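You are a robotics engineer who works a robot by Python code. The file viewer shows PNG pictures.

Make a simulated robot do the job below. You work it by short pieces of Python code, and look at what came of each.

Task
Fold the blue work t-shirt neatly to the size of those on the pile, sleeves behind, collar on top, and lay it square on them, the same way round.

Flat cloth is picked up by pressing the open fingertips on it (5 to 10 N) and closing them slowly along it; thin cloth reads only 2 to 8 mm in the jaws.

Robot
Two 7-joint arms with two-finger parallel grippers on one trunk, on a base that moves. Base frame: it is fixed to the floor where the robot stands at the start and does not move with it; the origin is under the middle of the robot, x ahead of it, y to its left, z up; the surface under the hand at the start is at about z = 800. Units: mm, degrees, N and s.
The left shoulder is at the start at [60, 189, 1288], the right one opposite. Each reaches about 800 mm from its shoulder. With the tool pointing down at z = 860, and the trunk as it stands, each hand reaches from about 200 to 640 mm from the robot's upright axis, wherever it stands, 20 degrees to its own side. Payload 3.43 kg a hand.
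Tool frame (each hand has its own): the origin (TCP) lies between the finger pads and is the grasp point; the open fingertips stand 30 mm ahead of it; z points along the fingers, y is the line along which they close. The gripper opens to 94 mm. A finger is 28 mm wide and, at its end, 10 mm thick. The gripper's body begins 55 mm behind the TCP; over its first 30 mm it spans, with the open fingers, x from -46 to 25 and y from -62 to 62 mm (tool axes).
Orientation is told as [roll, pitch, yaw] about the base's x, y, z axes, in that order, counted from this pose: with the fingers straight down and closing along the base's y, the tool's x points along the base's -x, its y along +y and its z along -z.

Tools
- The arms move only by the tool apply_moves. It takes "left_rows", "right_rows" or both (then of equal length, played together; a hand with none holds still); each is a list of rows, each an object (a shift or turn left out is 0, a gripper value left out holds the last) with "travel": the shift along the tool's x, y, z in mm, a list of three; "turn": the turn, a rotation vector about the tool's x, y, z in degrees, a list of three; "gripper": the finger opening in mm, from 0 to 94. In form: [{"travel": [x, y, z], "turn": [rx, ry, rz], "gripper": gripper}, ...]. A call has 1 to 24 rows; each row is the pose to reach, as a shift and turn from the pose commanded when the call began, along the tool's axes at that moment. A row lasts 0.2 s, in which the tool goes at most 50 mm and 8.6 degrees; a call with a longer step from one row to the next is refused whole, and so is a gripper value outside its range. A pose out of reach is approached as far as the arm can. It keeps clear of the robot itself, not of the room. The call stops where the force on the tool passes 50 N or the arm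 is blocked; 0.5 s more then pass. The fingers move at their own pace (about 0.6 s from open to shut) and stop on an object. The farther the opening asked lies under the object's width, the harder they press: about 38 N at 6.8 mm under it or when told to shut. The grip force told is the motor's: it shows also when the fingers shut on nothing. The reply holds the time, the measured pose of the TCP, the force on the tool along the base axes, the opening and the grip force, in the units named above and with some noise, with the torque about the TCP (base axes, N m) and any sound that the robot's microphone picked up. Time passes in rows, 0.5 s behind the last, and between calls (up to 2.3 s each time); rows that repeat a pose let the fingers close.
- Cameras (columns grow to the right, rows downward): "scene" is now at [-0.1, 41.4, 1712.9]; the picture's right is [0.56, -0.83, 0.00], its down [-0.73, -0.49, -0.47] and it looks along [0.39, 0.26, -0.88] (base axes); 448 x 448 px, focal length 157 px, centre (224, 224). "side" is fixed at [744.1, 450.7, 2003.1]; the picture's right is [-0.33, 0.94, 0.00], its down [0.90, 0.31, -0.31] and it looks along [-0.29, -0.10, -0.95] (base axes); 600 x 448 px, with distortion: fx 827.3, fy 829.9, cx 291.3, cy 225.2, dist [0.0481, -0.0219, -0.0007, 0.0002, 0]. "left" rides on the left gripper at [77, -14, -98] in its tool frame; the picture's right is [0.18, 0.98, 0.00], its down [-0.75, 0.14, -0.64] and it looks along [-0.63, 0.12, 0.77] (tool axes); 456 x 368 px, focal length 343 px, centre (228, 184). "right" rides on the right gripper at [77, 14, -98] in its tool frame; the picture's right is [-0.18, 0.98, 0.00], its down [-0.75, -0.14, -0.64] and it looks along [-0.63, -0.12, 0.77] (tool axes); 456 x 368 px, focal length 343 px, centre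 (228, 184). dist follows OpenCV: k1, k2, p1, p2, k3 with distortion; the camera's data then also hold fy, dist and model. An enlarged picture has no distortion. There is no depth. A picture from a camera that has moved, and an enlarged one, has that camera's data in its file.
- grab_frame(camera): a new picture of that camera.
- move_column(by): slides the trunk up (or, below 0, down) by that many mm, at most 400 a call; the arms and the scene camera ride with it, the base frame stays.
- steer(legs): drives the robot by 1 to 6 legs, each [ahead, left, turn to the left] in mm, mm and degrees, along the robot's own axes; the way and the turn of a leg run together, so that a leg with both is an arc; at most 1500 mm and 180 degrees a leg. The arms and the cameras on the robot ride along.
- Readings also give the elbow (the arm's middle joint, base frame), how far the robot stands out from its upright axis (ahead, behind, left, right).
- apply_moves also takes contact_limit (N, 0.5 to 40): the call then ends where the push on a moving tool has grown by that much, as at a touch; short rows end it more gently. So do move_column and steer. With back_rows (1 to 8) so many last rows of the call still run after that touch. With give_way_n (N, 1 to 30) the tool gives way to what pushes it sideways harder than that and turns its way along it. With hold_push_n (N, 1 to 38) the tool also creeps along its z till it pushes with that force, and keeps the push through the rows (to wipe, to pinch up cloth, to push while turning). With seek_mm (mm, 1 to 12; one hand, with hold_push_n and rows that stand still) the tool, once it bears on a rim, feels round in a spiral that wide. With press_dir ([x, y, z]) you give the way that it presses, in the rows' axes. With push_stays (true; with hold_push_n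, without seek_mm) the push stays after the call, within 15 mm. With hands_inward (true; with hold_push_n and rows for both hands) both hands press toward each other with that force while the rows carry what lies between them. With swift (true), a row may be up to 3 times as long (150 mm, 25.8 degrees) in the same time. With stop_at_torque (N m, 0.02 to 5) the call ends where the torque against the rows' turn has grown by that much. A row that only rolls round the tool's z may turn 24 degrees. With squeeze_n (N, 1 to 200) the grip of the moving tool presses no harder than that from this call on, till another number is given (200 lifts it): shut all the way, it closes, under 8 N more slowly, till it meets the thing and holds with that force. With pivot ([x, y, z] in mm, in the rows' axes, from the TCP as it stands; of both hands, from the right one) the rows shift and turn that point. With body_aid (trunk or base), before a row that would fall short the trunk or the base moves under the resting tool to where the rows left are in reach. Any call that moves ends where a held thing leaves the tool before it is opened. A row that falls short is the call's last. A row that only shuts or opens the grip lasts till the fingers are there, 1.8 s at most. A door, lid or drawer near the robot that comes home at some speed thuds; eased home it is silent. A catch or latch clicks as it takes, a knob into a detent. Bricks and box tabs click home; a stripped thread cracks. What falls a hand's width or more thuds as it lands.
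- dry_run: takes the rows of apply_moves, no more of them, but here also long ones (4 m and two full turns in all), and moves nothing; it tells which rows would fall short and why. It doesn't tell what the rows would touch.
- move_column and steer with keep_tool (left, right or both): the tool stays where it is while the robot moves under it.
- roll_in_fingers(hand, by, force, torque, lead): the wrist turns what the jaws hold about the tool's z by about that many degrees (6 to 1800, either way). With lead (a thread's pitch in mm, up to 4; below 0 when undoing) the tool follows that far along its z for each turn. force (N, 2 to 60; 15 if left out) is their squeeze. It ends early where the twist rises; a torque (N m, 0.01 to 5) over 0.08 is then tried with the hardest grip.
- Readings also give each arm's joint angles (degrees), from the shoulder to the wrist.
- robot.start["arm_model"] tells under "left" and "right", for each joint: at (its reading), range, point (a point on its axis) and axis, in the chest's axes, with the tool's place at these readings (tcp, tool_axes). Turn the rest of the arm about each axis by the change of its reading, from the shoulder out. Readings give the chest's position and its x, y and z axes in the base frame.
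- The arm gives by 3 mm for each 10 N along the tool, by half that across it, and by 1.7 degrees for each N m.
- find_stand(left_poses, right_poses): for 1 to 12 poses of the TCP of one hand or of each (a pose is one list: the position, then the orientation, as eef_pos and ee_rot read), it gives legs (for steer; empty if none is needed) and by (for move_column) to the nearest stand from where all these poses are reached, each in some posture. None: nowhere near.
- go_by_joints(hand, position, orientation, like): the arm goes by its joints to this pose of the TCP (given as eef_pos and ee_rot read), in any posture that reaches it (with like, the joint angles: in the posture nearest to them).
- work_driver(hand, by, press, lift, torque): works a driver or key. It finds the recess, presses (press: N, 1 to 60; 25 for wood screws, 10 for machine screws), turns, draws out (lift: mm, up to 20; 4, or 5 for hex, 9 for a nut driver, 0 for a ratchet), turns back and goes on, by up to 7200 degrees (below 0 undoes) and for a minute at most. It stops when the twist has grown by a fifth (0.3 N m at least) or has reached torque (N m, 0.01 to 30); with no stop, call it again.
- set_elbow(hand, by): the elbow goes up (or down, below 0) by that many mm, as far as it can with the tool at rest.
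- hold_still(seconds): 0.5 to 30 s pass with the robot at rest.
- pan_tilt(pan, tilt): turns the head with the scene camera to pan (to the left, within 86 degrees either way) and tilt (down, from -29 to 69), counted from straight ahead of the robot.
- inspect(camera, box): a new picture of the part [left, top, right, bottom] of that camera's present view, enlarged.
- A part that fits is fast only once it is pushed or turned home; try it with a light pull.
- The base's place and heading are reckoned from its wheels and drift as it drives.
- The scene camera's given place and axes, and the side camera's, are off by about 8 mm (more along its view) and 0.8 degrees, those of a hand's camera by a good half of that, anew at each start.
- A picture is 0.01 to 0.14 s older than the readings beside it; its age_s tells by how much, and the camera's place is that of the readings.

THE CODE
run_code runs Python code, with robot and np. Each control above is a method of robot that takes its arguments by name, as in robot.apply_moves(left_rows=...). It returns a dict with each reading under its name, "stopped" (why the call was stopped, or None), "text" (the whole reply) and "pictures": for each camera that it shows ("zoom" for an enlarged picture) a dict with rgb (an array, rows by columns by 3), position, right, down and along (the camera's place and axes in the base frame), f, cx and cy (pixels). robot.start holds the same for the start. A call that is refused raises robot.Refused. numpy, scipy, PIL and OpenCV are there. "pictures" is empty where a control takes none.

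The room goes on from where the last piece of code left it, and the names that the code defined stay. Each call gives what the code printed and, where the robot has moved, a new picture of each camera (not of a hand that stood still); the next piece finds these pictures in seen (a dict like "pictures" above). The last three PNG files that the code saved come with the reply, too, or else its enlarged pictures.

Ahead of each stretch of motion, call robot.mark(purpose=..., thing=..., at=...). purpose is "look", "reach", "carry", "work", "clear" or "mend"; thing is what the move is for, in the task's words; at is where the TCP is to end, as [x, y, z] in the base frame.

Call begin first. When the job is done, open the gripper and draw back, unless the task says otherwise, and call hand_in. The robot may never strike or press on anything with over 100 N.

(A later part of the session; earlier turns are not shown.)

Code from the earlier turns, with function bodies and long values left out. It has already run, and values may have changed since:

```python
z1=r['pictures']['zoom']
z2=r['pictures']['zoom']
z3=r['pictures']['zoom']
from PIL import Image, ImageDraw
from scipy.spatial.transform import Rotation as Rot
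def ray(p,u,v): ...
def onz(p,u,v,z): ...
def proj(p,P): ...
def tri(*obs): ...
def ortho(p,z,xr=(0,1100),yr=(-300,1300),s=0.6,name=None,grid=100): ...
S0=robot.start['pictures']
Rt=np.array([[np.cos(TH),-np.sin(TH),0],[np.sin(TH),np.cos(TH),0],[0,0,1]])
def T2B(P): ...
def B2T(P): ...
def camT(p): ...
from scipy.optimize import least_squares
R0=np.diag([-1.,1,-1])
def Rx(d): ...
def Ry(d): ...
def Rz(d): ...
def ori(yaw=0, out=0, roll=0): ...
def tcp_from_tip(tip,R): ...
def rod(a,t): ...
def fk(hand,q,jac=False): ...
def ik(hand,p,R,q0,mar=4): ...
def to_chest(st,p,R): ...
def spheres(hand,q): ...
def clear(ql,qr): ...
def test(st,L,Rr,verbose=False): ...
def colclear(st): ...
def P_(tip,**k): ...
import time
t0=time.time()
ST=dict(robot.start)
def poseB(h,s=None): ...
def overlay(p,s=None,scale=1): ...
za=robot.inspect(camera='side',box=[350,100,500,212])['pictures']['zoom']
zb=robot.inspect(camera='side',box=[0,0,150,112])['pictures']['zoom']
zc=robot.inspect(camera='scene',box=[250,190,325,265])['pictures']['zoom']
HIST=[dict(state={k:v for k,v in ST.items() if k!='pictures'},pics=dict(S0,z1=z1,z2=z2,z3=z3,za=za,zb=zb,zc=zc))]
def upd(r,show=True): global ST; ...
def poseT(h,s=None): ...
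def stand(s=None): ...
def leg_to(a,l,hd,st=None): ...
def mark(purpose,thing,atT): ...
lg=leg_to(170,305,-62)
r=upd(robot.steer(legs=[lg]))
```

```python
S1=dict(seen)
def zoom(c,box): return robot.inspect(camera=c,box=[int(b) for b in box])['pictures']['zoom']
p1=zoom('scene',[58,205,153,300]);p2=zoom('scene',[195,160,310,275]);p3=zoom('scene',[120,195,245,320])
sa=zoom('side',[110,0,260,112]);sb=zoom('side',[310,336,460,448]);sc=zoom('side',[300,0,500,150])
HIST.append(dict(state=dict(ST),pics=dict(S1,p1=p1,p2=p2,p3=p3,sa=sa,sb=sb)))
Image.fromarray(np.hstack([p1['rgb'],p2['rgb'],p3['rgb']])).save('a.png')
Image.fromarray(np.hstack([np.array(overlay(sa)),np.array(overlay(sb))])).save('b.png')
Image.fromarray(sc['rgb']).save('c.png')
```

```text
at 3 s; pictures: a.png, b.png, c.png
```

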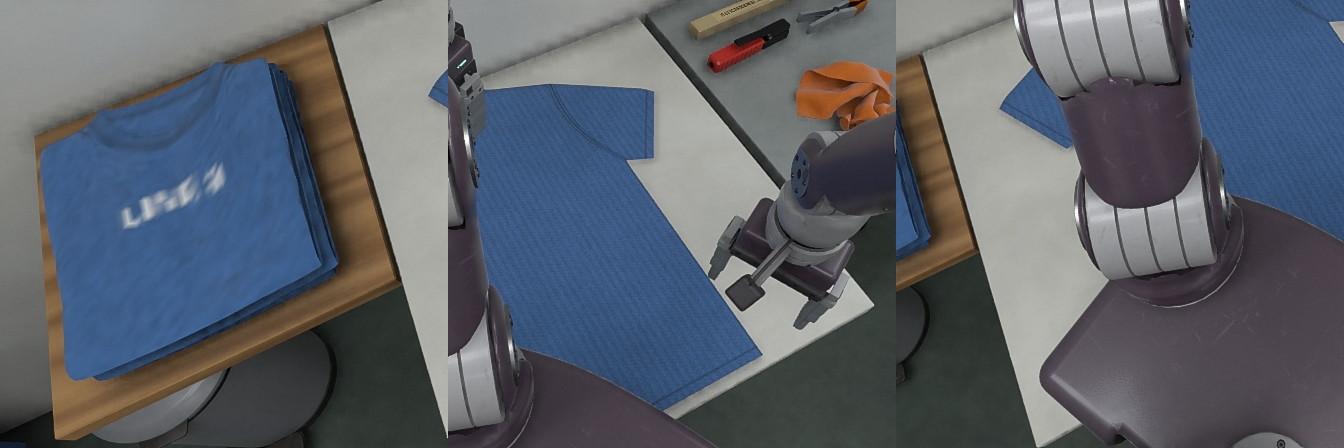

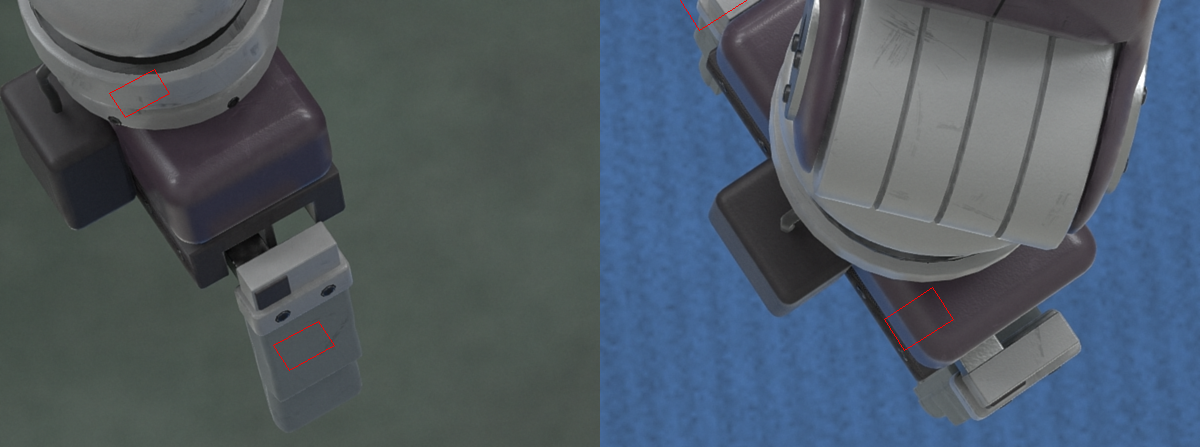

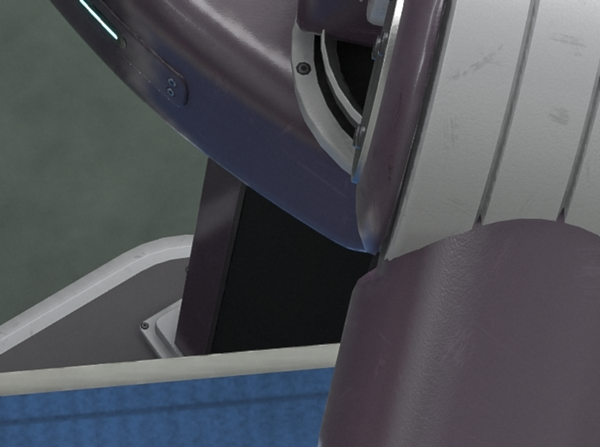

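```python
OBS=[]
def ob(k,cam,pic,**pts):
    for n,uv in pts.items(): OBS.append((k,cam,HIST[k]['pics'][pic] if isinstance(pic,str) else pic,n,np.array(uv,float)))
ob(0,'scene','z3',hemR=(262,425),pitR=(280,199),cuffRlo=(306,210),cuffRhi=(357,158),shR=(269,101),neckR=(206,71),neckL=(128,62),tfarR=(399,89))
ob(0,'scene','z1',tnearL=(93,295),tnearR=(416,348))
ob(0,'side','side',hemR=(135,149),pitR=(146,417),cuffRlo=(112,407),pitL=(493,383),cuffLlo=(522,367),tnearL=(587,100))
ob(0,'right','right',tnearR=(105,58));ob(0,'left','left',cuffLlo=(400,113))
ob(0,'scene','z2',pNL=(72,260),pNR=(290,289),pFL=(178,82),pnkL=(235,78),sNL=(42,300),sFL=(190,76))
ob(1,'scene','p2',hemR=(314,355),pitR=(178,159),cuffRlo=(205,157),cuffRhi=(205,91),shR=(101,84),tfarR=(192,17),tnearR=(425,306))
ob(1,'scene','p3',cuffLhi=(104,108),cuffLlo=(172,147),tnearL=(141,447))
ob(1,'right','right',hemR=(189,61),tnearR=(150,182));ob(1,'left','left',neckR=(324,185),neckL=(413,114))
ob(1,'scene','p1',pNL=(68,378),pNR=(321,265),pFL=(41,152),pFR=(266,59),pnkL=(97,111),pnkR=(220,62),sNL=(55,438),sNR=(397,278),sFL=(35,136),sFR=(326,25))
FOB=[(0,'side','zb','right',(-8,57,30),(388,349)),(0,'side','za','left',(-8,-52,30),(78,347)),(1,'side','sa','right',(0,57,30),(320,413)),
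     (0,'scene','zc','right',(8,52,30),(77,247)),(0,'scene','zc','right',(8,-52,30),(207,323))]
for h,pts in dict(left=[((10,-52,30),(119,74)),((10,52,30),(371,117))],right=[((10,-52,30),(103,123)),((10,52,30),(355,80))]).items():
    for t,uv in pts: FOB.append((0,h,h,h,t,uv))
CAMS=['scene','side','left','right']
def fixcam(p,cam,e,od=None,st=None):
    q=dict(p);A=np.array([p['right'],p['down'],p['along']]).T
    pos=np.array(p['position'])+A@e[:3];A=A@Rot.from_rotvec(np.radians(e[3:6])).as_matrix()
    if od is not None and cam!='side': pos=odo(pos,od,st);A=Rz(od[2])@A
    q['position']=pos;q['right'],q['down'],q['along']=A.T;return q
def odo(P,od,st):
    c=np.array([*st['robot x, y, heading'][:2],0]);return Rz(od[2])@(np.asarray(P)-c)+c+np.array([od[0],od[1],0])
def grp(n): return 'p' if (n[0]=='p' and not n.startswith('pit')) else 's' if (n[0]=='s' and n[1].isupper()) else 't'
def BA(zt_prior=(800,10)):
    names=sorted({o[3] for o in OBS});K=len(HIST)
    x0=np.zeros(24+3*K+3+2*len(names));x0[24+3*K:27+3*K]=[800,840,790]
    for i,n in enumerate(names):
        o=[o for o in OBS if o[3]==n][0];x0[27+3*K+2*i:29+3*K+2*i]=onz(o[2],*o[4],dict(t=800,p=840,s=790)[grp(n)])[:2]
    def un(x):
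        E={c:x[6*i:6*i+6] for i,c in enumerate(CAMS)};OD=x[24:24+3*K].reshape(K,3);Z=dict(zip('tps',x[24+3*K:27+3*K]))
        return E,OD,Z,{n:np.r_[x[27+3*K+2*i:29+3*K+2*i],Z[grp(n)]] for i,n in enumerate(names)}
    def f(x):
        E,OD,Z,PT=un(x);r=[]
        for k,cam,p,n,uv in OBS:
            q=fixcam(p,cam,E[cam],OD[k],HIST[k]['state']);d=np.linalg.norm(PT[n]-q['position'])
            r+=list((proj(q,PT[n])-uv)*d/p['f']/(3 if grp(n)=='p' else 1.5 if cam in('scene','side') else 2.5))
        for k,cam,pic,h,t,uv in FOB:
            s=HIST[k]['state'];p=HIST[k]['pics'][pic];q=fixcam(p,cam,E[cam],OD[k],s);tp,R=poseB(h,s);P=odo(tp+R@np.array(t),OD[k],s)
            r+=list((proj(q,P)-uv)*np.linalg.norm(P-q['position'])/p['f']/(3 if cam in('scene','side') else 1.5))
        for c in CAMS:
            sc_=1 if c in('scene','side') else .6
            r+=list(E[c]/np.array([6,6,9,.6,.6,.6])/sc_)
        r+=list(OD[0]/.01)
        for k in range(1,K):
            same=np.abs(np.array(HIST[k]['state']['robot x, y, heading'])-HIST[k-1]['state']['robot x, y, heading']).max()<1.5
            r+=list((OD[k]-OD[k-1])/(np.array([8,8,1.]) if not same else np.array([.3,.3,.05])))
        r+=[(Z['t']-zt_prior[0])/zt_prior[1]]
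        return np.array(r)
    s=least_squares(f,x0);E,OD,Z,PT=un(s.x);print('cost',s.cost.round(1),'n',len(s.fun),'max',np.abs(s.fun).max().round(1),np.abs(s.fun).argmax()//2)
    return E,OD,Z,PT
np.set_printoptions(suppress=True,precision=2,linewidth=160)
E,OD,Z,PT=BA();print(E,OD,Z)
for n,P in PT.items():print(n,B2T(P).round())
```

```text
cost 32.8 n 145 max 1.8 29
{'scene': array([ 3.51, -6.08,  0.23, -0.86, -0.49, -0.71]), 'side': array([ 1.34, -3.14,  2.64,  0.56,  0.  , -0.46]), 'left': array([-6.07,  5.12,  3.11, -0.29, -0.27,  0.07]), 'right': array([ 0.17,  3.71,  1.73, -0.17, -0.11, -0.09])} [[ 0.   -0.   -0.  ]
 [ 0.49 -4.09  1.37]] {'t': np.float64(806.8757787020227), 'p': np.float64(836.2656739786388), 's': np.float64(795.1683460823784)}
cuffLhi [836. 537. 807.]
cuffLlo [704. 452. 807.]
cuffRhi [ 844. -215.  807.]
cuffRlo [ 711. -133.  807.]
hemR [317. -92. 807.]
neckL [1007.  238.  807.]
neckR [1010.   84.  807.]
pFL [965. 995. 836.]
pFR [973. 714. 836.]
pNL [650. 981. 836.]
pNR [652. 703. 836.]
pitL [722. 408. 807.]
pitR [728. -87. 807.]
pnkL [992. 925. 836.]
pnkR [997. 771. 836.]
sFL [1028. 1032.  795.]
sFR [1028.  644.  795.]
sNL [ 610. 1029.  795.]
sNR [611. 642. 795.]
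shR [953. -45. 807.]
tfarR [1029. -292.  807.]
tnearL [292. 629. 807.]
tnearR [ 302. -298.  807.]
at 3 s; pictures: none, as the robot has not moved
```

```python
THd=25.08;Rt=Rz(THd)
def setodo(od,st):
    # maps the robot's told base frame to the table frame
    global MB,tB,hB
    MB=Rt.T@Rz(od[2]);tB=Rt.T@odo(np.zeros(3),od,st);hB=od[2]-THd
setodo(OD[1],HIST[1]['state'])
def B2T(P): return np.asarray(P,float)@MB.T+tB
def T2B(P): return (np.asarray(P,float)-tB)@MB
def poseT(h,s=None):
    p,R=poseB(h,s);return B2T(p),MB@R
def stand(s=None):
    s=s or ST
    x,y,hd=s['robot x, y, heading'];p=B2T([x,y,0]);return np.array([p[0],p[1],hd+hB,s['chest position'][2]-1288])
def camT(p,name):
    q=fixcam(p,name,E[name])
    if name=='side':
        for k in('position','right','down','along'):q[k]=Rt.T@q[k]
    else:
        q['position']=B2T(q['position'])
        for k in('right','down','along'):q[k]=MB@q[k]
    return q
LM={n:Rt.T@P for n,P in PT.items()}
for n,P in LM.items():print(n,P.round())
print(stand())
ims=[ortho(camT(p,n),807,xr=(250,1100),yr=(-330,650),s=0.7,grid=50) for p,n in[(p2,'scene'),(S1['side'],'side'),(S1['right'],'right'),(S1['left'],'left')]]
Image.fromarray(np.vstack([np.hstack([np.array(i) for i in ims[:2]]),np.hstack([np.array(i) for i in ims[2:]])])).save('a.png')
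ortho(camT(p1,'scene'),836,xr=(550,1100),yr=(580,1080),s=1.3,name='b.png',grid=50)
```

```text
cuffLhi [843. 527. 807.]
cuffLlo [710. 444. 807.]
cuffRhi [ 841. -225.  807.]
cuffRlo [ 709. -141.  807.]
hemR [316. -96. 807.]
neckL [1010.  226.  807.]
neckR [1011.   72.  807.]
pFL [977. 984. 836.]
pFR [981. 702. 836.]
pNL [661. 973. 836.]
pNR [660. 695. 836.]
pitL [727. 400. 807.]
pitR [727. -95. 807.]
pnkL [1003.  914.  836.]
pnkR [1006.  759.  836.]
sFL [1040. 1020.  795.]
sFR [1035.  632.  795.]
sNL [ 622. 1022.  795.]
sNR [619. 635. 795.]
shR [952. -57. 807.]
tfarR [1025. -304.  807.]
tnearL [299. 625. 807.]
tnearR [ 299. -301.  807.]
[167.18 298.26 -62.81  -0.3 ]
at 3 s; pictures: a.png, b.png
```

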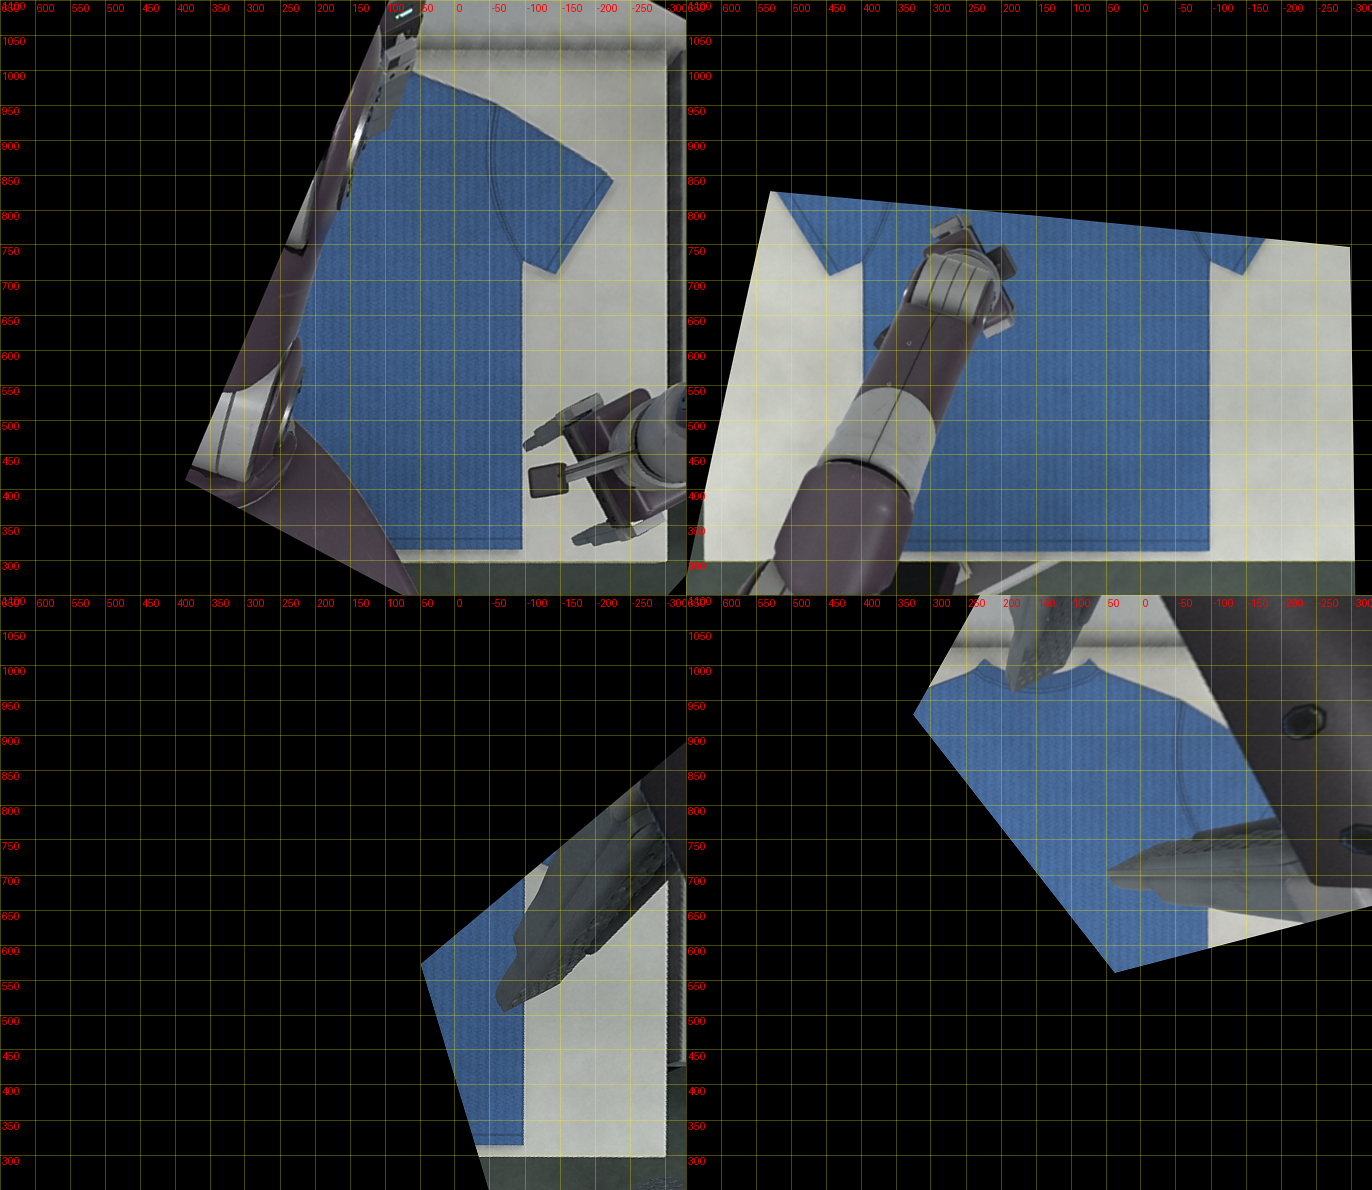

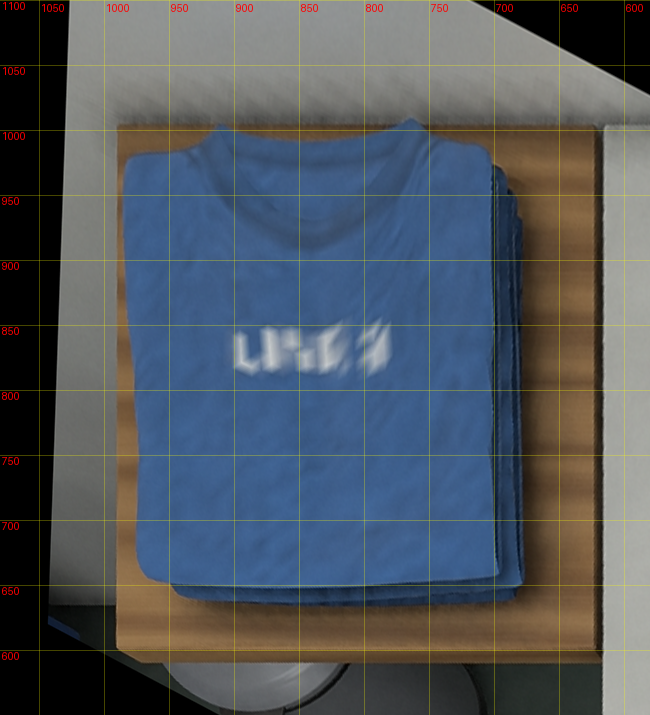

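```python
from scipy.spatial.transform import Slerp
ZT=805.
def cur(h):
    p,R=poseT(h);return (p+30*R[:,2],R,ST[h+'_width'])
def K(tip,g=None,**k): return (np.array(tip,float),ori(**k),g)
def sample(keys,u):
    # keys: (tip,R,grip); u in 0..len-1
    i=min(int(u),len(keys)-2);s=u-i;a,b=keys[i],keys[i+1]
    R=Rot.from_rotvec(s*Rot.from_matrix(b[1]@a[1].T).as_rotvec()).as_matrix()@a[1]
    g=None if b[2] is None else b[2] if a[2] is None else a[2]*(1-s)+b[2]*s
    return a[0]*(1-s)+b[0]*s,R,g
def plan(paths,step=40,ang=7.5):
    # paths: hand -> list of keys (equal length), from the present pose on
    ks={h:[cur(h)]+list(v) for h,v in paths.items()};n=len(next(iter(ks.values())));us=[]
    for i in range(n-1):
        m=1
        for k in ks.values():
            d=np.linalg.norm(tcp_from_tip(*k[i+1][:2])-tcp_from_tip(*k[i][:2]));a=np.degrees(Rot.from_matrix(k[i+1][1]@k[i][1].T).magnitude())
            m=max(m,int(np.ceil(d/step-1e-6)),int(np.ceil(a/ang-1e-6)))
        us+=[i+(j+1)/m for j in range(m)]
    return {h:[sample(k,u) for u in us] for h,k in ks.items()}
def rows_of(h,seq):
    p0,R0_=poseT(h);out=[]
    for tip,R,g in seq:
        d=dict(travel=[round(float(v),2) for v in R0_.T@(tcp_from_tip(tip,R)-p0)],turn=[round(float(v),2) for v in np.degrees(Rot.from_matrix(R0_.T@R).as_rotvec())])
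        if g is not None:d['gripper']=float(np.clip(round(g,1),0,94))
        out.append(d)
    return out
def dry(seqs):
    n=len(next(iter(seqs.values())));idx=sorted(set(np.linspace(0,n-1,min(n,24)).round().astype(int)))
    r=robot.dry_run(**{h+'_rows':rows_of(h,[s[i] for i in idx]) for h,s in seqs.items()});print(n,'rows;',r['text'])
def run(seqs,**kw):
    n=len(next(iter(seqs.values())));parts=int(np.ceil(n/24));b=np.linspace(0,n,parts+1).round().astype(int)
    for i in range(parts):
        r=upd(robot.apply_moves(**{h+'_rows':rows_of(h,s[b[i]:b[i+1]]) for h,s in seqs.items()},**kw),show=(i==parts-1))
        if r['stopped']:print('STOP',r['stopped']);break
    return r
def tk(keys): return [(tcp_from_tip(k[0],k[1]),k[1]) for k in keys]
FL=[K((838,-178,ZT+40),50,yaw=-32.5,out=35),K((838,-178,ZT),50,yaw=-32.5,out=35),K((850,-110,ZT+100),yaw=-30,out=32),K((850,11,ZT+155),yaw=-20,out=28,roll=-10),K((850,120,ZT+90),yaw=-5,out=25,roll=-25),K((850,180,ZT+20),yaw=0,out=22,roll=-35)]
FR=[K((353,-78,ZT+40),50,yaw=-90,out=-25),K((353,-78,ZT),50,yaw=-90,out=-25),K((378,-52,ZT+55),yaw=-90,out=-20),K((378,11,ZT+80),yaw=-90,out=-8),K((378,70,ZT+50),yaw=-90,out=3),K((378,100,ZT+15),yaw=-90,out=10)]
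for dz in(-80,-120,-160,-200):
    st=stand();st[3]=dz;print(dz);test(st,tk(FL),tk(FR),True)
```

```text
-80
[ 13. 106. -10.  19. -18.  33.  30.] 0.5 [-17.  63.  16.  70.  22.  51.  27.] 0.5 [206. 176.]
[ 13. 107. -11.  24. -20.  27.  32.] 27.8 [-17.  70.  16.  65.  23.  49.  26.] 0.0 [222. 173.]
[ 18.  75.  -1.  58. -26.  18.  37.] 0.0 [-23.  58.  18.  76.  22.  44.  33.] 0.2 [224. 214.]
[  30.   61.  -12.   98. -102.   -1.  117.] 0.8 [-36.  43.  23.  93.  16.  26.  48.] 0.0 [184. 137.]
[ 47.  63.  -4. 104. -47. -23.  66.] 0.0 [-51.  45.  23. 100. -15.  12.  92.] 0.0 [128.  67.]
[ 59.  76.  -3.  96. -63. -34.  77.] 0.0 [-60.  43.  40.  87. -45.  14. 131.] 0.2 [76. 51.]
-120
[ 13.  87.   2.  31. -22.  28.  34.] 0.2 [-17.  67.  -4.  87.  22.  51.  27.] 0.5 [219. 193.]
[ 13. 105. -10.  19. -19.  33.  30.] 0.5 [-17.  73.  -4.  83.  23.  49.  26.] 0.0 [206. 176.]
[ 18.  59.  26.  40. -18.  25.  30.] 0.0 [-23.  62.  -4.  92.  22.  45.  33.] 0.2 [223. 208.]
[30. 32. 38. 66.  7. 12.  9.] 0.1 [-36.  49.  -1. 109.  16.  27.  49.] 0.0 [174. 137.]
[ 47.  17.  83.  37.  60.  19. -37.] 0.4 [-51.  50.   1. 116. -13.  13.  91.] 0.2 [107.  62.]
[ 59.  33.  88.  20.  72.  32. -51.] 0.2 [-60.  50.  12. 109. -51.  13. 137.] 0.0 [80. 34.]
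-160
[ 13.  79.   4.  37. -22.  28.  34.] 0.0 [-17.  64. -12.  96.  22.  51.  28.] 6.6 [219. 206.]
[ 13.  87.   2.  31. -22.  28.  34.] 0.2 [-17.  71. -12.  91.  22.  51.  27.] 0.4 [219. 193.]
[ 18.  59.  12.  55. -19.  25.  30.] 0.2 [-23.  61. -13.  98.  21.  49.  35.] 0.2 [224. 219.]
[30. 36. 17. 81.  6. 13.  9.] 0.0 [-36.  48. -11. 115.  13.  32.  51.] 0.0 [170. 137.]
[ 47.  16.  66.  58.  67.  18. -44.] 0.1 [-51.  48.  -8. 122. -10.  18.  87.] 0.2 [93. 62.]
[ 59.  26.  78.  40.  77.  31. -56.] 0.0 [-60.  52.  -4. 121. -42.  15. 128.] 0.0 [73. 23.]
-200
[ 13.  73.   4.  41. -21.  29.  33.] 0.4 [-17.  62. -22. 105.  22.  51.  29.] 15.4 [216. 218.]
[ 13.  79.   4.  37. -22.  28.  34.] 0.1 [-17.  64. -12.  96.  22.  51.  28.] 6.6 [219. 206.]
[ 18.  56.   9.  57. -16.  29.  27.] 0.1 [-23.  55. -12. 100.  20.  51.  36.] 4.1 [226. 216.]
[30. 33. 15. 81.  5. 18. 11.] 0.2 [-36.  42. -11. 115.  12.  38.  53.] 0.0 [170. 138.]
[ 47.  16.  52.  71.  66.  18. -43.] 0.0 [-51.  41.  -8. 123.  -7.  24.  84.] 0.1 [86. 62.]
[ 59.  22.  67.  56.  79.  31. -58.] 0.0 [-60.  45.  -5. 123. -31.  19. 117.] 0.0 [53. 22.]
at 3 s; pictures: none, as the robot has not moved
```

```python
mark('reach','right sleeve and hem corner of the t-shirt',tcp_from_tip(*FL[0][:2]))
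upd(robot.move_column(by=-135))
FL[0]=K((826,-170,ZT+25),50,yaw=-32.5,out=35);FR[0]=K((353,-88,ZT+25),50,yaw=-90,out=-22)
sq=plan(dict(left=[FL[0]],right=[FR[0]]));dry(sq)
```

```text
stopped: None t 5.1 stand [ 167.2  298.3  -62.8 -135.3]
  left tip [748.8 196.2 934.7] z [-0.01 -0.   -1.  ] y [ 0.89  0.46 -0.01] w 94.0 F [0.1, -0.1, 0.1] q [ 44.  31.  18.  95.   0.  37. -44.]
  right tip [338.5  -9.  951.9] z [ 0. -0. -1.] y [0.89 0.46 0.  ] w 94.0 F [-0.3, 0.0, 0.1] q [-35.  26.   9. 116.  -0.  29.  35.]
10 rows; every row is in reach
at 5 s; pictures: scene, right, left, side
```

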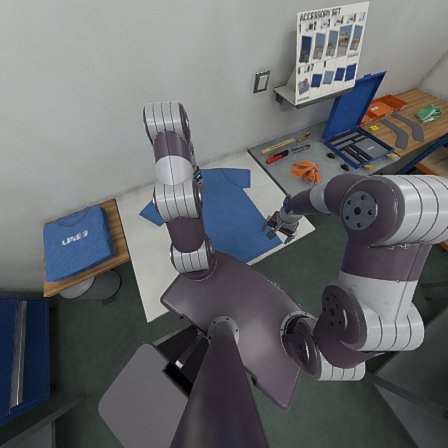

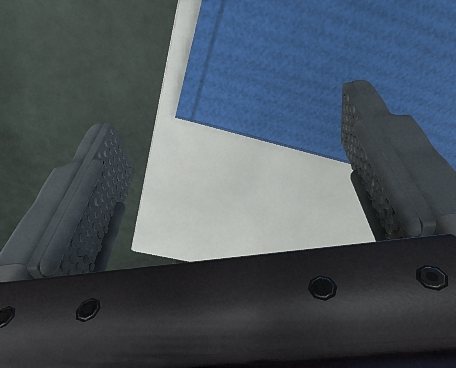

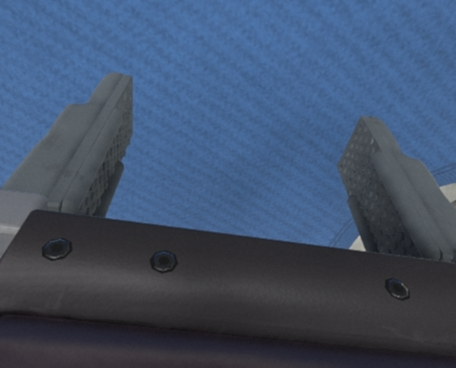

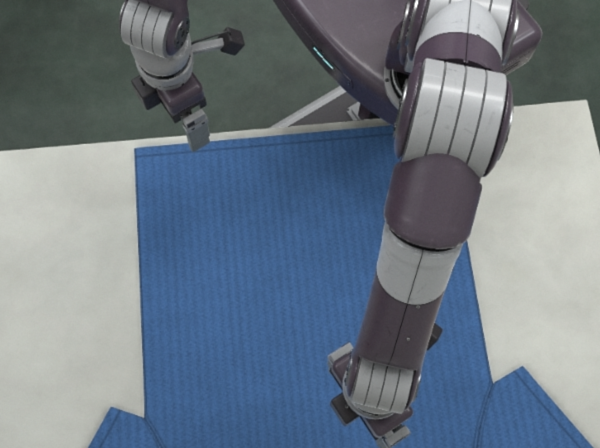

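```python
run(sq)
def orthoT(p,name,z,c,half=110,s=2.5,grid=20,tips=True):
    xr=(int(c[0]-half),int(c[0]+half));yr=(int(c[1]-half),int(c[1]+half))
    I=ortho(camT(p,name),z,xr=xr,yr=yr,s=s,grid=grid);D=ImageDraw.Draw(I)
    if tips:
      for h in('left','right'):
        t,R,w=cur(h);t=t+R[:,2]*(z-t[2])/R[2,2]
        for sg in(1,-1):
            pts=[t+R@np.array([x,sg*y,0]) for x,y in[(-10,w/2),(10,w/2),(10,w/2+10),(-10,w/2+10),(-10,w/2)]]
            D.line([((yr[1]-q[1])*s,(xr[1]-q[0])*s) for q in pts],fill=(255,0,0))
    return np.array(I)
def save(name,*ims):
    H=max(i.shape[0] for i in ims);Image.fromarray(np.hstack([np.pad(i,((0,H-i.shape[0]),(0,0),(0,0))) for i in ims])).save(name)
def grab(c): return robot.grab_frame(camera=c)['pictures'][c]
save('a.png',orthoT(grab('left'),'left',ZT,(830,-180)),orthoT(grab('right'),'right',ZT,(350,-80)))
```

```text
stopped: None t 8.2 stand [ 167.2  298.3  -62.8 -135.4]
  left tip [ 826.2 -170.2  829.8] z [ 0.48 -0.31 -0.82] y [0.54 0.84 0.  ] w 50.0 F [-0.2, 0.2, 0.0] q [ 12.  77.  11.  39. -29.  22.  42.]
  right tip [351.8 -88.3 829.4] z [-0.    0.37 -0.93] y [ 1. -0. -0.] w 50.0 F [-0.5, 0.2, 0.6] q [-17.  60.   7.  83.  20.  48.  28.]
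at 8 s; pictures: scene, right, left, side, a.png
```

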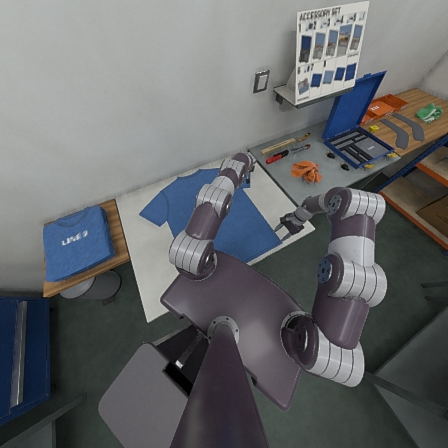

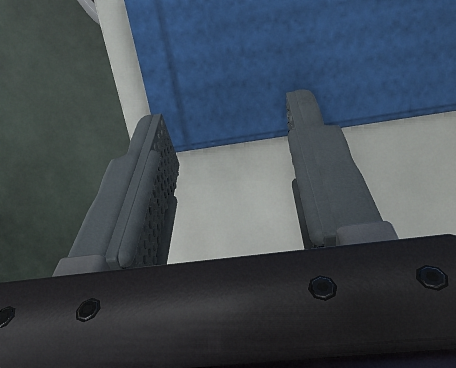

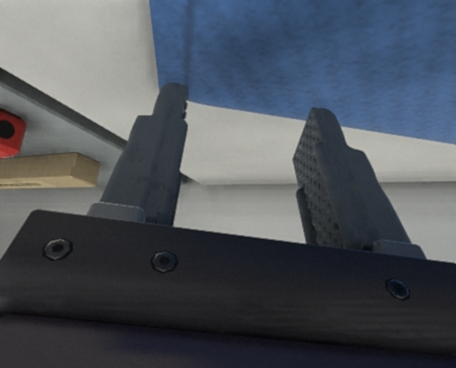

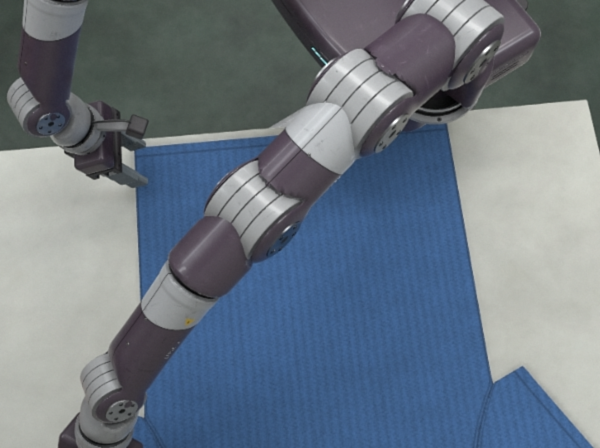

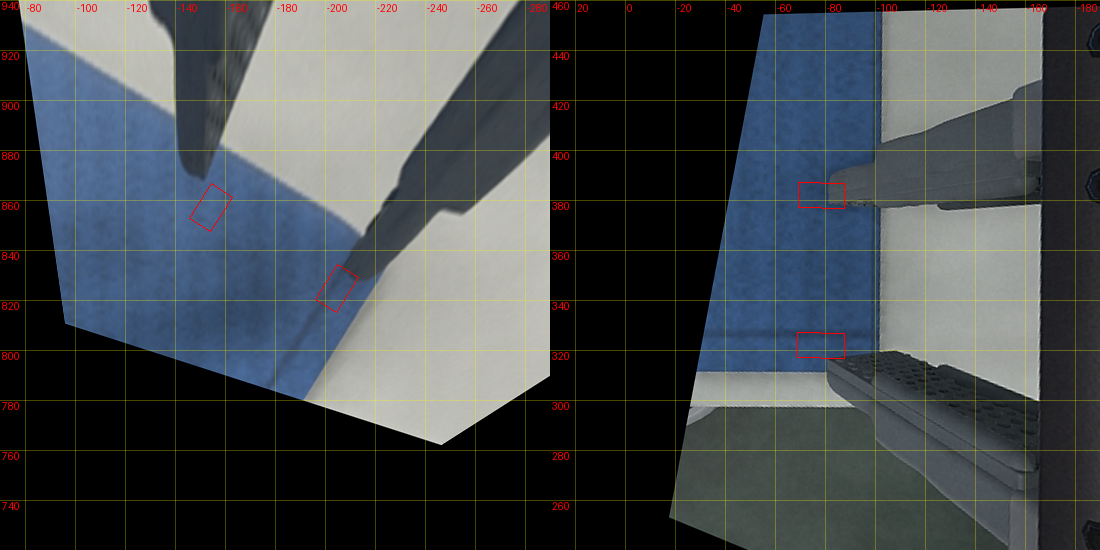

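```python
mark('reach','right sleeve and hem corner of the t-shirt',tcp_from_tip((838,-180,ZT),FL[0][1]))
l0=cur('left');r0=cur('right')
run(plan(dict(left=[(l0[0]+l0[1][:,2]*14+np.array([-2,-2,0]),l0[1],50)],right=[(r0[0]+r0[1][:,2]*12+np.array([-2,-4,0]),r0[1],50)])))
still=[dict(travel=[0,0,0])]*8
r=upd(robot.apply_moves(left_rows=still,right_rows=still,hold_push_n=7));print(r['text'][:600])
```

```text
stopped: None t 9.5 stand [ 167.2  298.3  -62.8 -135.4]
  left tip [ 831.1 -176.3  819.4] z [ 0.48 -0.31 -0.82] y [0.54 0.84 0.  ] w 50.0 F [-0.5, 0.1, -0.5] q [ 12.  83.   7.  34. -26.  24.  39.]
  right tip [349.8 -87.9 818.1] z [-0.    0.37 -0.93] y [ 1. -0. -0.] w 50.0 F [-0.5, -0.2, 0.6] q [-17.  61.   7.  82.  21.  48.  28.]
stopped: None t 11.4 stand [ 167.1  298.3  -62.8 -134.9]
  left tip [ 839.1 -181.6  806.4] z [ 0.48 -0.31 -0.82] y [0.54 0.84 0.  ] w 50.0 F [-1.3, 0.7, 3.6] q [ 12.  95.  -2.  26. -21.  30.  33.]
  right tip [349.9 -83.7 807.8] z [ 0.    0.37 -0.93] y [ 1. -0.  0.] w 50.0 F [0.1, -1.6, 7.4] q [-17.  62.   8.  82.  21.  46.  27.]
time_s: 11.4
left_eef_pos: [815.7, 178.5, 831.0]
left_ee_rot: [0.0, -34.9, -8.9]
left_ft_force: [-1.3, 0.7, 3.6]
left_mean force: [-0.21, 0.06, 0.53]
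left_moment: [-0.06, -0.01, -0.02]
left_width: 50.0
left_grip_force: 0.1
left_joint angles: [12.4, 94.7, -1.9, 25.5, -20.7, 29.7, 32.9]
left_elbow: [471.2, 312.0, 1098.1]
right_eef_pos: [349.8, 58.6, 835.7]
right_ee_rot: [0.0, 21.8, -66.4]
right_ft_force: [0.1, -1.6, 7.4]
right_mean force: [-0.53, -0.62, 3.3]
right_moment: [-0.1, -0.11, -0.03]
right_width: 50.0
right_grip_force: 0.1
right_joint angles: [-17.3, 62.2, 7.8, 81.8, 21.3, 46.0, 27.4]
r
at 11 s; pictures: scene, right, left, side
```

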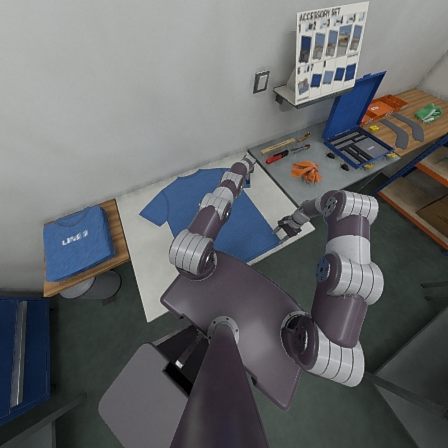

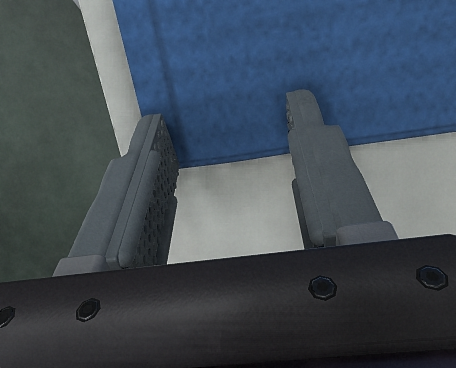

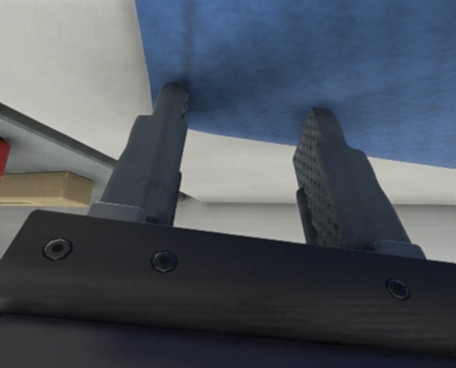

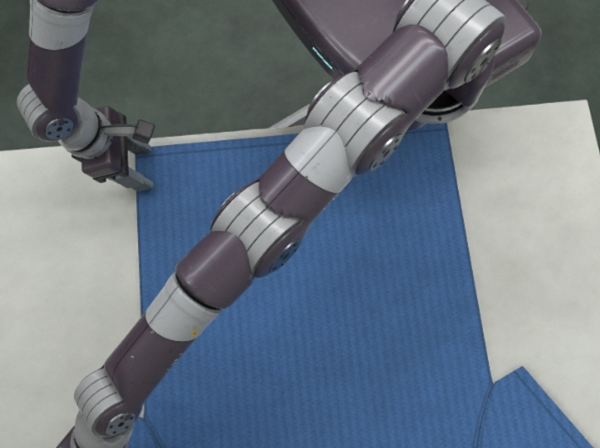

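```python
def close_rows(w0,side,pre=2,stepw=6):
    R=[dict(travel=[0,0,0],gripper=w0)]*pre;w=w0
    while w-stepw>=12:
        w-=stepw;R.append(dict(travel=[0,side*(w0-w+stepw/2)/2,0],gripper=w))
    R+=[dict(travel=[0,side*(w0-4)/2,0],gripper=0)]*3
    return R
mark('work','pinch the right sleeve and hem corner',tcp_from_tip((851,-162,ZT),FL[0][1]))
r=upd(robot.apply_moves(left_rows=close_rows(50,1),right_rows=close_rows(50,1),hold_push_n=7))
print(ST['left_grip_force'],ST['right_grip_force'])
save('a.png',zoom('side',[70,100,220,212])['rgb'],zoom('scene',[205,135,280,210])['rgb'])
```

```text
stopped: None t 14.0 stand [ 167.1  298.3  -62.8 -135.1]
  left tip [ 853.6 -164.8  806.3] z [ 0.49 -0.31 -0.81] y [ 0.54  0.84 -0.  ] w 4.7 F [-0.9, -1.6, 8.0] q [ 15.  91.   2.  29. -21.  25.  32.]
  right tip [372.2 -82.8 808. ] z [-0.    0.38 -0.93] y [ 1.  0. -0.] w 4.9 F [-2.3, -0.9, 7.7] q [-19.  65.   6.  77.  21.  49.  31.]
7.8 8.0
at 14 s; pictures: scene, right, left, side, a.png
```

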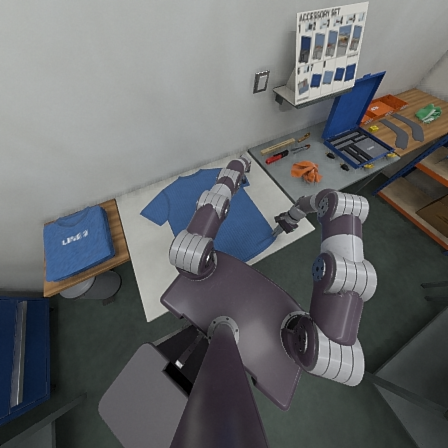

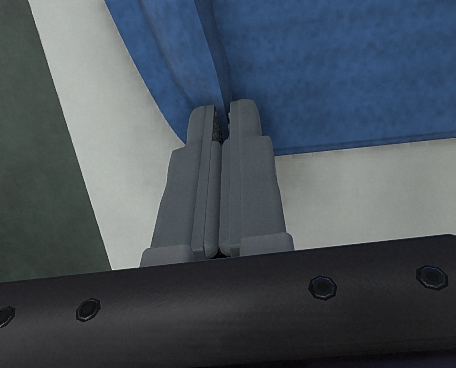

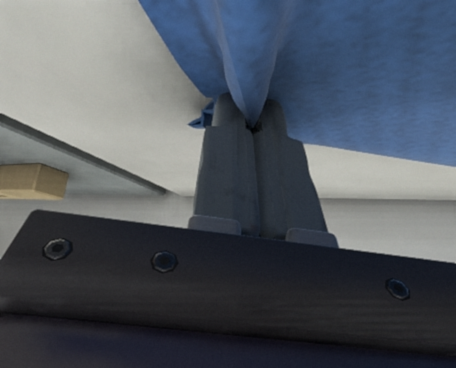

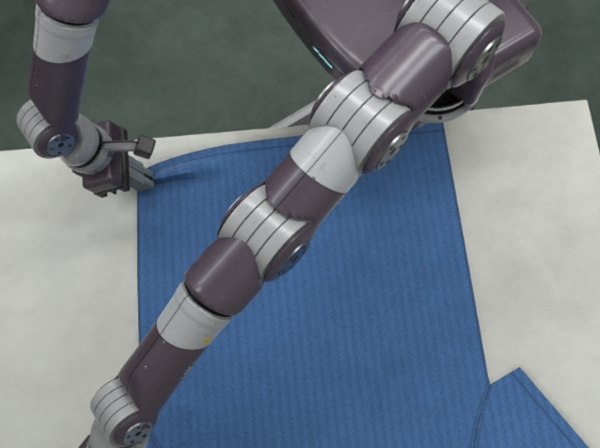

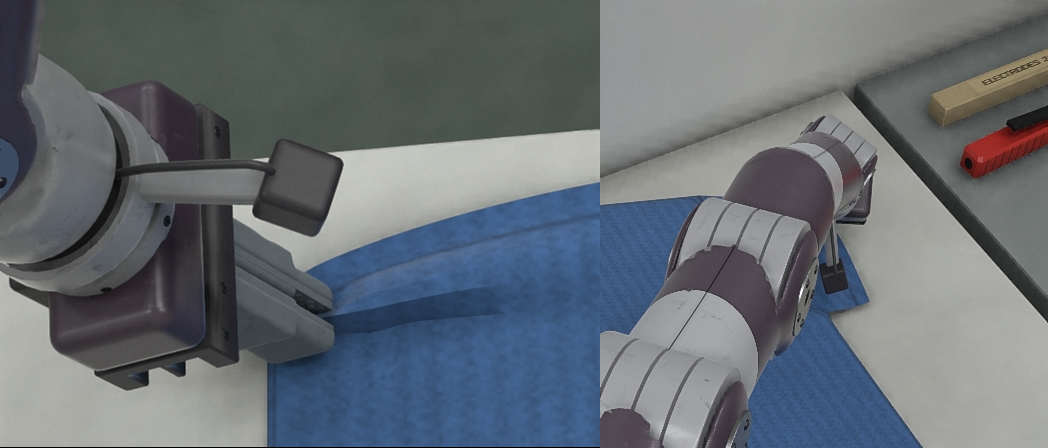

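```python
ZT=803.
up=plan(dict(left=[K((853,-150,ZT+40),0,yaw=-32,out=35),K((853,-95,ZT+110),0,yaw=-27,out=32),K((853,0,ZT+155),0,yaw=-15,out=28,roll=-8)],
             right=[K((372,-77,ZT+25),0,yaw=-90,out=-22),K((372,-48,ZT+58),0,yaw=-90,out=-17),K((372,3,ZT+78),0,yaw=-90,out=-8)]),step=25)
dry(up)
mark('work','fold the right side of the t-shirt in',tcp_from_tip((853,183,ZT+20),FL[-1][1]))
run(up);print(ST['left_grip_force'],ST['right_grip_force'])
save('a.png',zoom('scene',[135,140,300,305])['rgb'])
```

```text
11 rows; every row is in reach
stopped: None t 18.1 stand [ 167.2  298.3  -62.8 -135. ]
  left tip [854.1   0.6 954.2] z [ 0.45 -0.23 -0.86] y [ 0.26  0.96 -0.12] w 3.2 F [-0.3, 0.0, -0.7] q [ 27.  39.  22.  74. -16.  16.  36.]
  right tip [371.8   4.2 878.8] z [ 0.    0.14 -0.99] y [ 1. -0.  0.] w 3.4 F [-0.3, 0.0, -0.1] q [-34.  40.  12. 104.  16.  29.  48.]
37.9 37.2
at 18 s; pictures: scene, right, left, side, a.png
```

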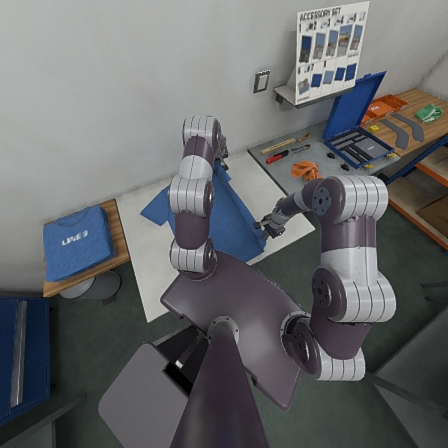

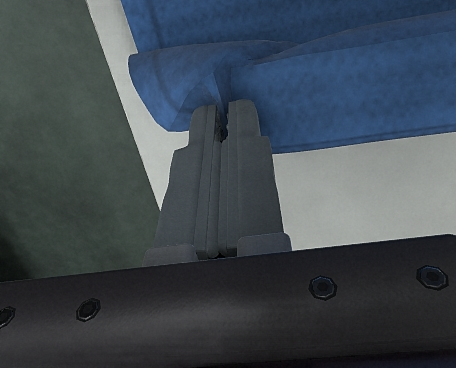

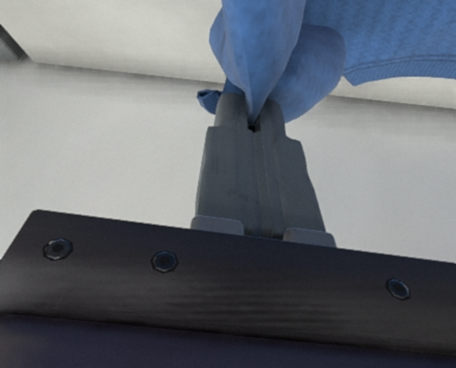

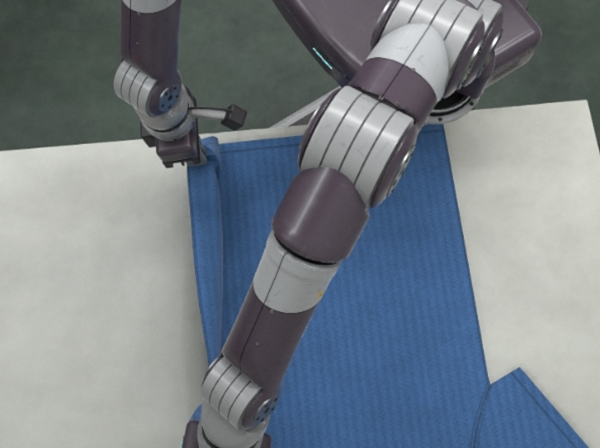

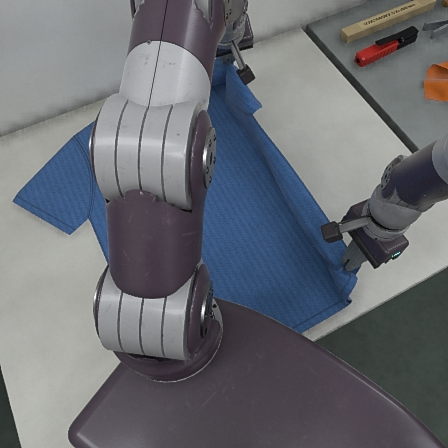

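```python
DL=[K((853,80,ZT+125),0,yaw=-3,out=25,roll=-25),K((853,145,ZT+75),0,yaw=8,out=22,roll=-40),K((853,180,ZT+35),0,yaw=12,out=20,roll=-45)]
DR=[K((372,48,ZT+68),0,yaw=-90,out=12),K((372,80,ZT+45),0,yaw=-90,out=30),K((372,96,ZT+25),0,yaw=-90,out=42)]
for l in(380,400):
    st=stand();st[1]=l;print(l);test(st,tk([cur('left')]+DL),tk([cur('right')]+DR),True)
lg=leg_to(167,392,-63);print(lg)
r=upd(robot.steer(legs=[lg],keep_tool='both'))
dn=plan(dict(left=DL,right=DR),step=25);dry(dn)
```

```text
380
[ 20.  54.  10.  61. -17.  26.  43.] 0.1 [-25.  43.  18.  86.  11.  39.  43.] 0.0 [226. 213.]
[32. 34. 41. 62. 43. 11. -6.] 0.0 [-40.  32.  28.  97. -32.  21.  97.] 0.1 [171. 135.]
[ 44.  27.  75.  36.  75.  25. -31.] 0.0 [-56.  27.  50.  86. -67.  33. 145.] 0.1 [103.  73.]
[ 51.  35.  77.  29.  79.  33. -35.] 0.2 [-65.  33.  55.  77. -73.  44. 159.] 0.0 [51. 20.]
400
[ 19.  58.   8.  56. -17.  30.  44.] 0.1 [-23.  45.  17.  83.  10.  41.  42.] 0.0 [231. 231.]
[29. 40. 32. 66. 39. 10. -1.] 0.1 [-38.  34.  27.  96. -31.  22.  93.] 0.1 [181. 153.]
[ 42.  29.  71.  38.  76.  23. -30.] 0.0 [-52.  27.  50.  84. -69.  32. 144.] 0.2 [121.  88.]
[ 48.  36.  74.  30.  81.  31. -35.] 0.2 [-62.  33.  57.  76. -75.  44. 158.] 0.0 [70. 37.]
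[-83.5, 42.5, -0.2]
stopped: None t 21.3 stand [ 166.1  396.7  -62.9 -135.2]
  left tip [853.7   1.8 954.3] z [ 0.45 -0.23 -0.86] y [ 0.26  0.96 -0.12] w 3.2 F [-0.4, 0.0, -0.4] q [ 19.  53.  15.  56. -17.  28.  44.]
  right tip [371.4   6.6 879.1] z [ 0.    0.14 -0.99] y [ 1. -0.  0.] w 3.4 F [-0.2, 0.2, -0.1] q [-24.  47.   8.  92.  10.  38.  43.]
11 rows; every row is in reach
at 21 s; pictures: scene, side
```

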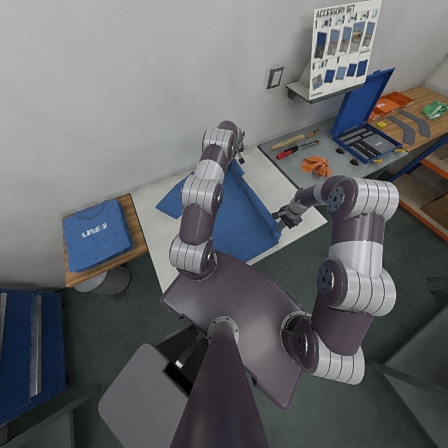

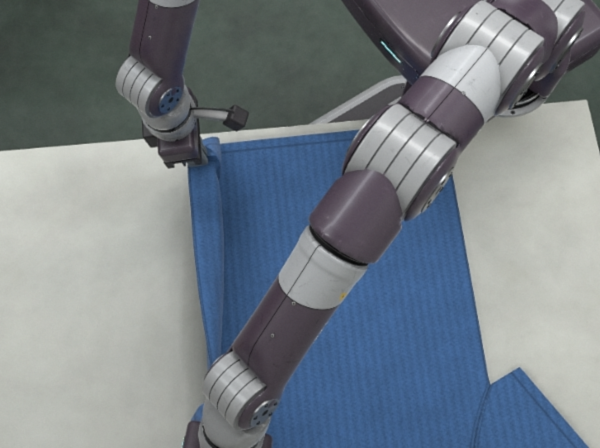

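```python
run(dn)
def both(z=ZT,xr=(270,1060),yr=(-150,640),s=0.8,name='a.png',box=None):
    sc=grab('scene');uv=proj(camT(sc,'scene'),[[a,l,z] for a in xr for l in yr]);lo=uv.min(0);hi=uv.max(0);c=(lo+hi)/2;hw=min(224,(hi-lo).max()/2)
    c=np.clip(c,hw,448-hw);zz=zoom('scene',[c[0]-hw,c[1]-hw,c[0]+hw,c[1]+hw])
    save(name,np.array(ortho(camT(zz,'scene'),z,xr=xr,yr=yr,s=s,grid=50)),np.array(ortho(camT(grab('side'),'side'),z,xr=xr,yr=yr,s=s,grid=50)))
    return zz
zz=both();save('b.png',zz['rgb'])
```

```text
stopped: None t 24.6 stand [ 166.1  396.7  -62.9 -135.2]
  left tip [852.5 180.1 837.9] z [ 0.34 -0.61 -0.71] y [-0.21  0.69 -0.69] w 3.2 F [-0.3, -0.2, -0.4] q [ 49.  34.  78.  29.  80.  31. -35.]
  right tip [371.9  95.8 828.4] z [-0.   -0.67 -0.75] y [ 1. -0.  0.] w 3.4 F [1.0, 0.2, -0.4] q [-63.  36.  48.  84. -77.  43. 162.]
at 25 s; pictures: scene, right, left, side, a.png, b.png
```

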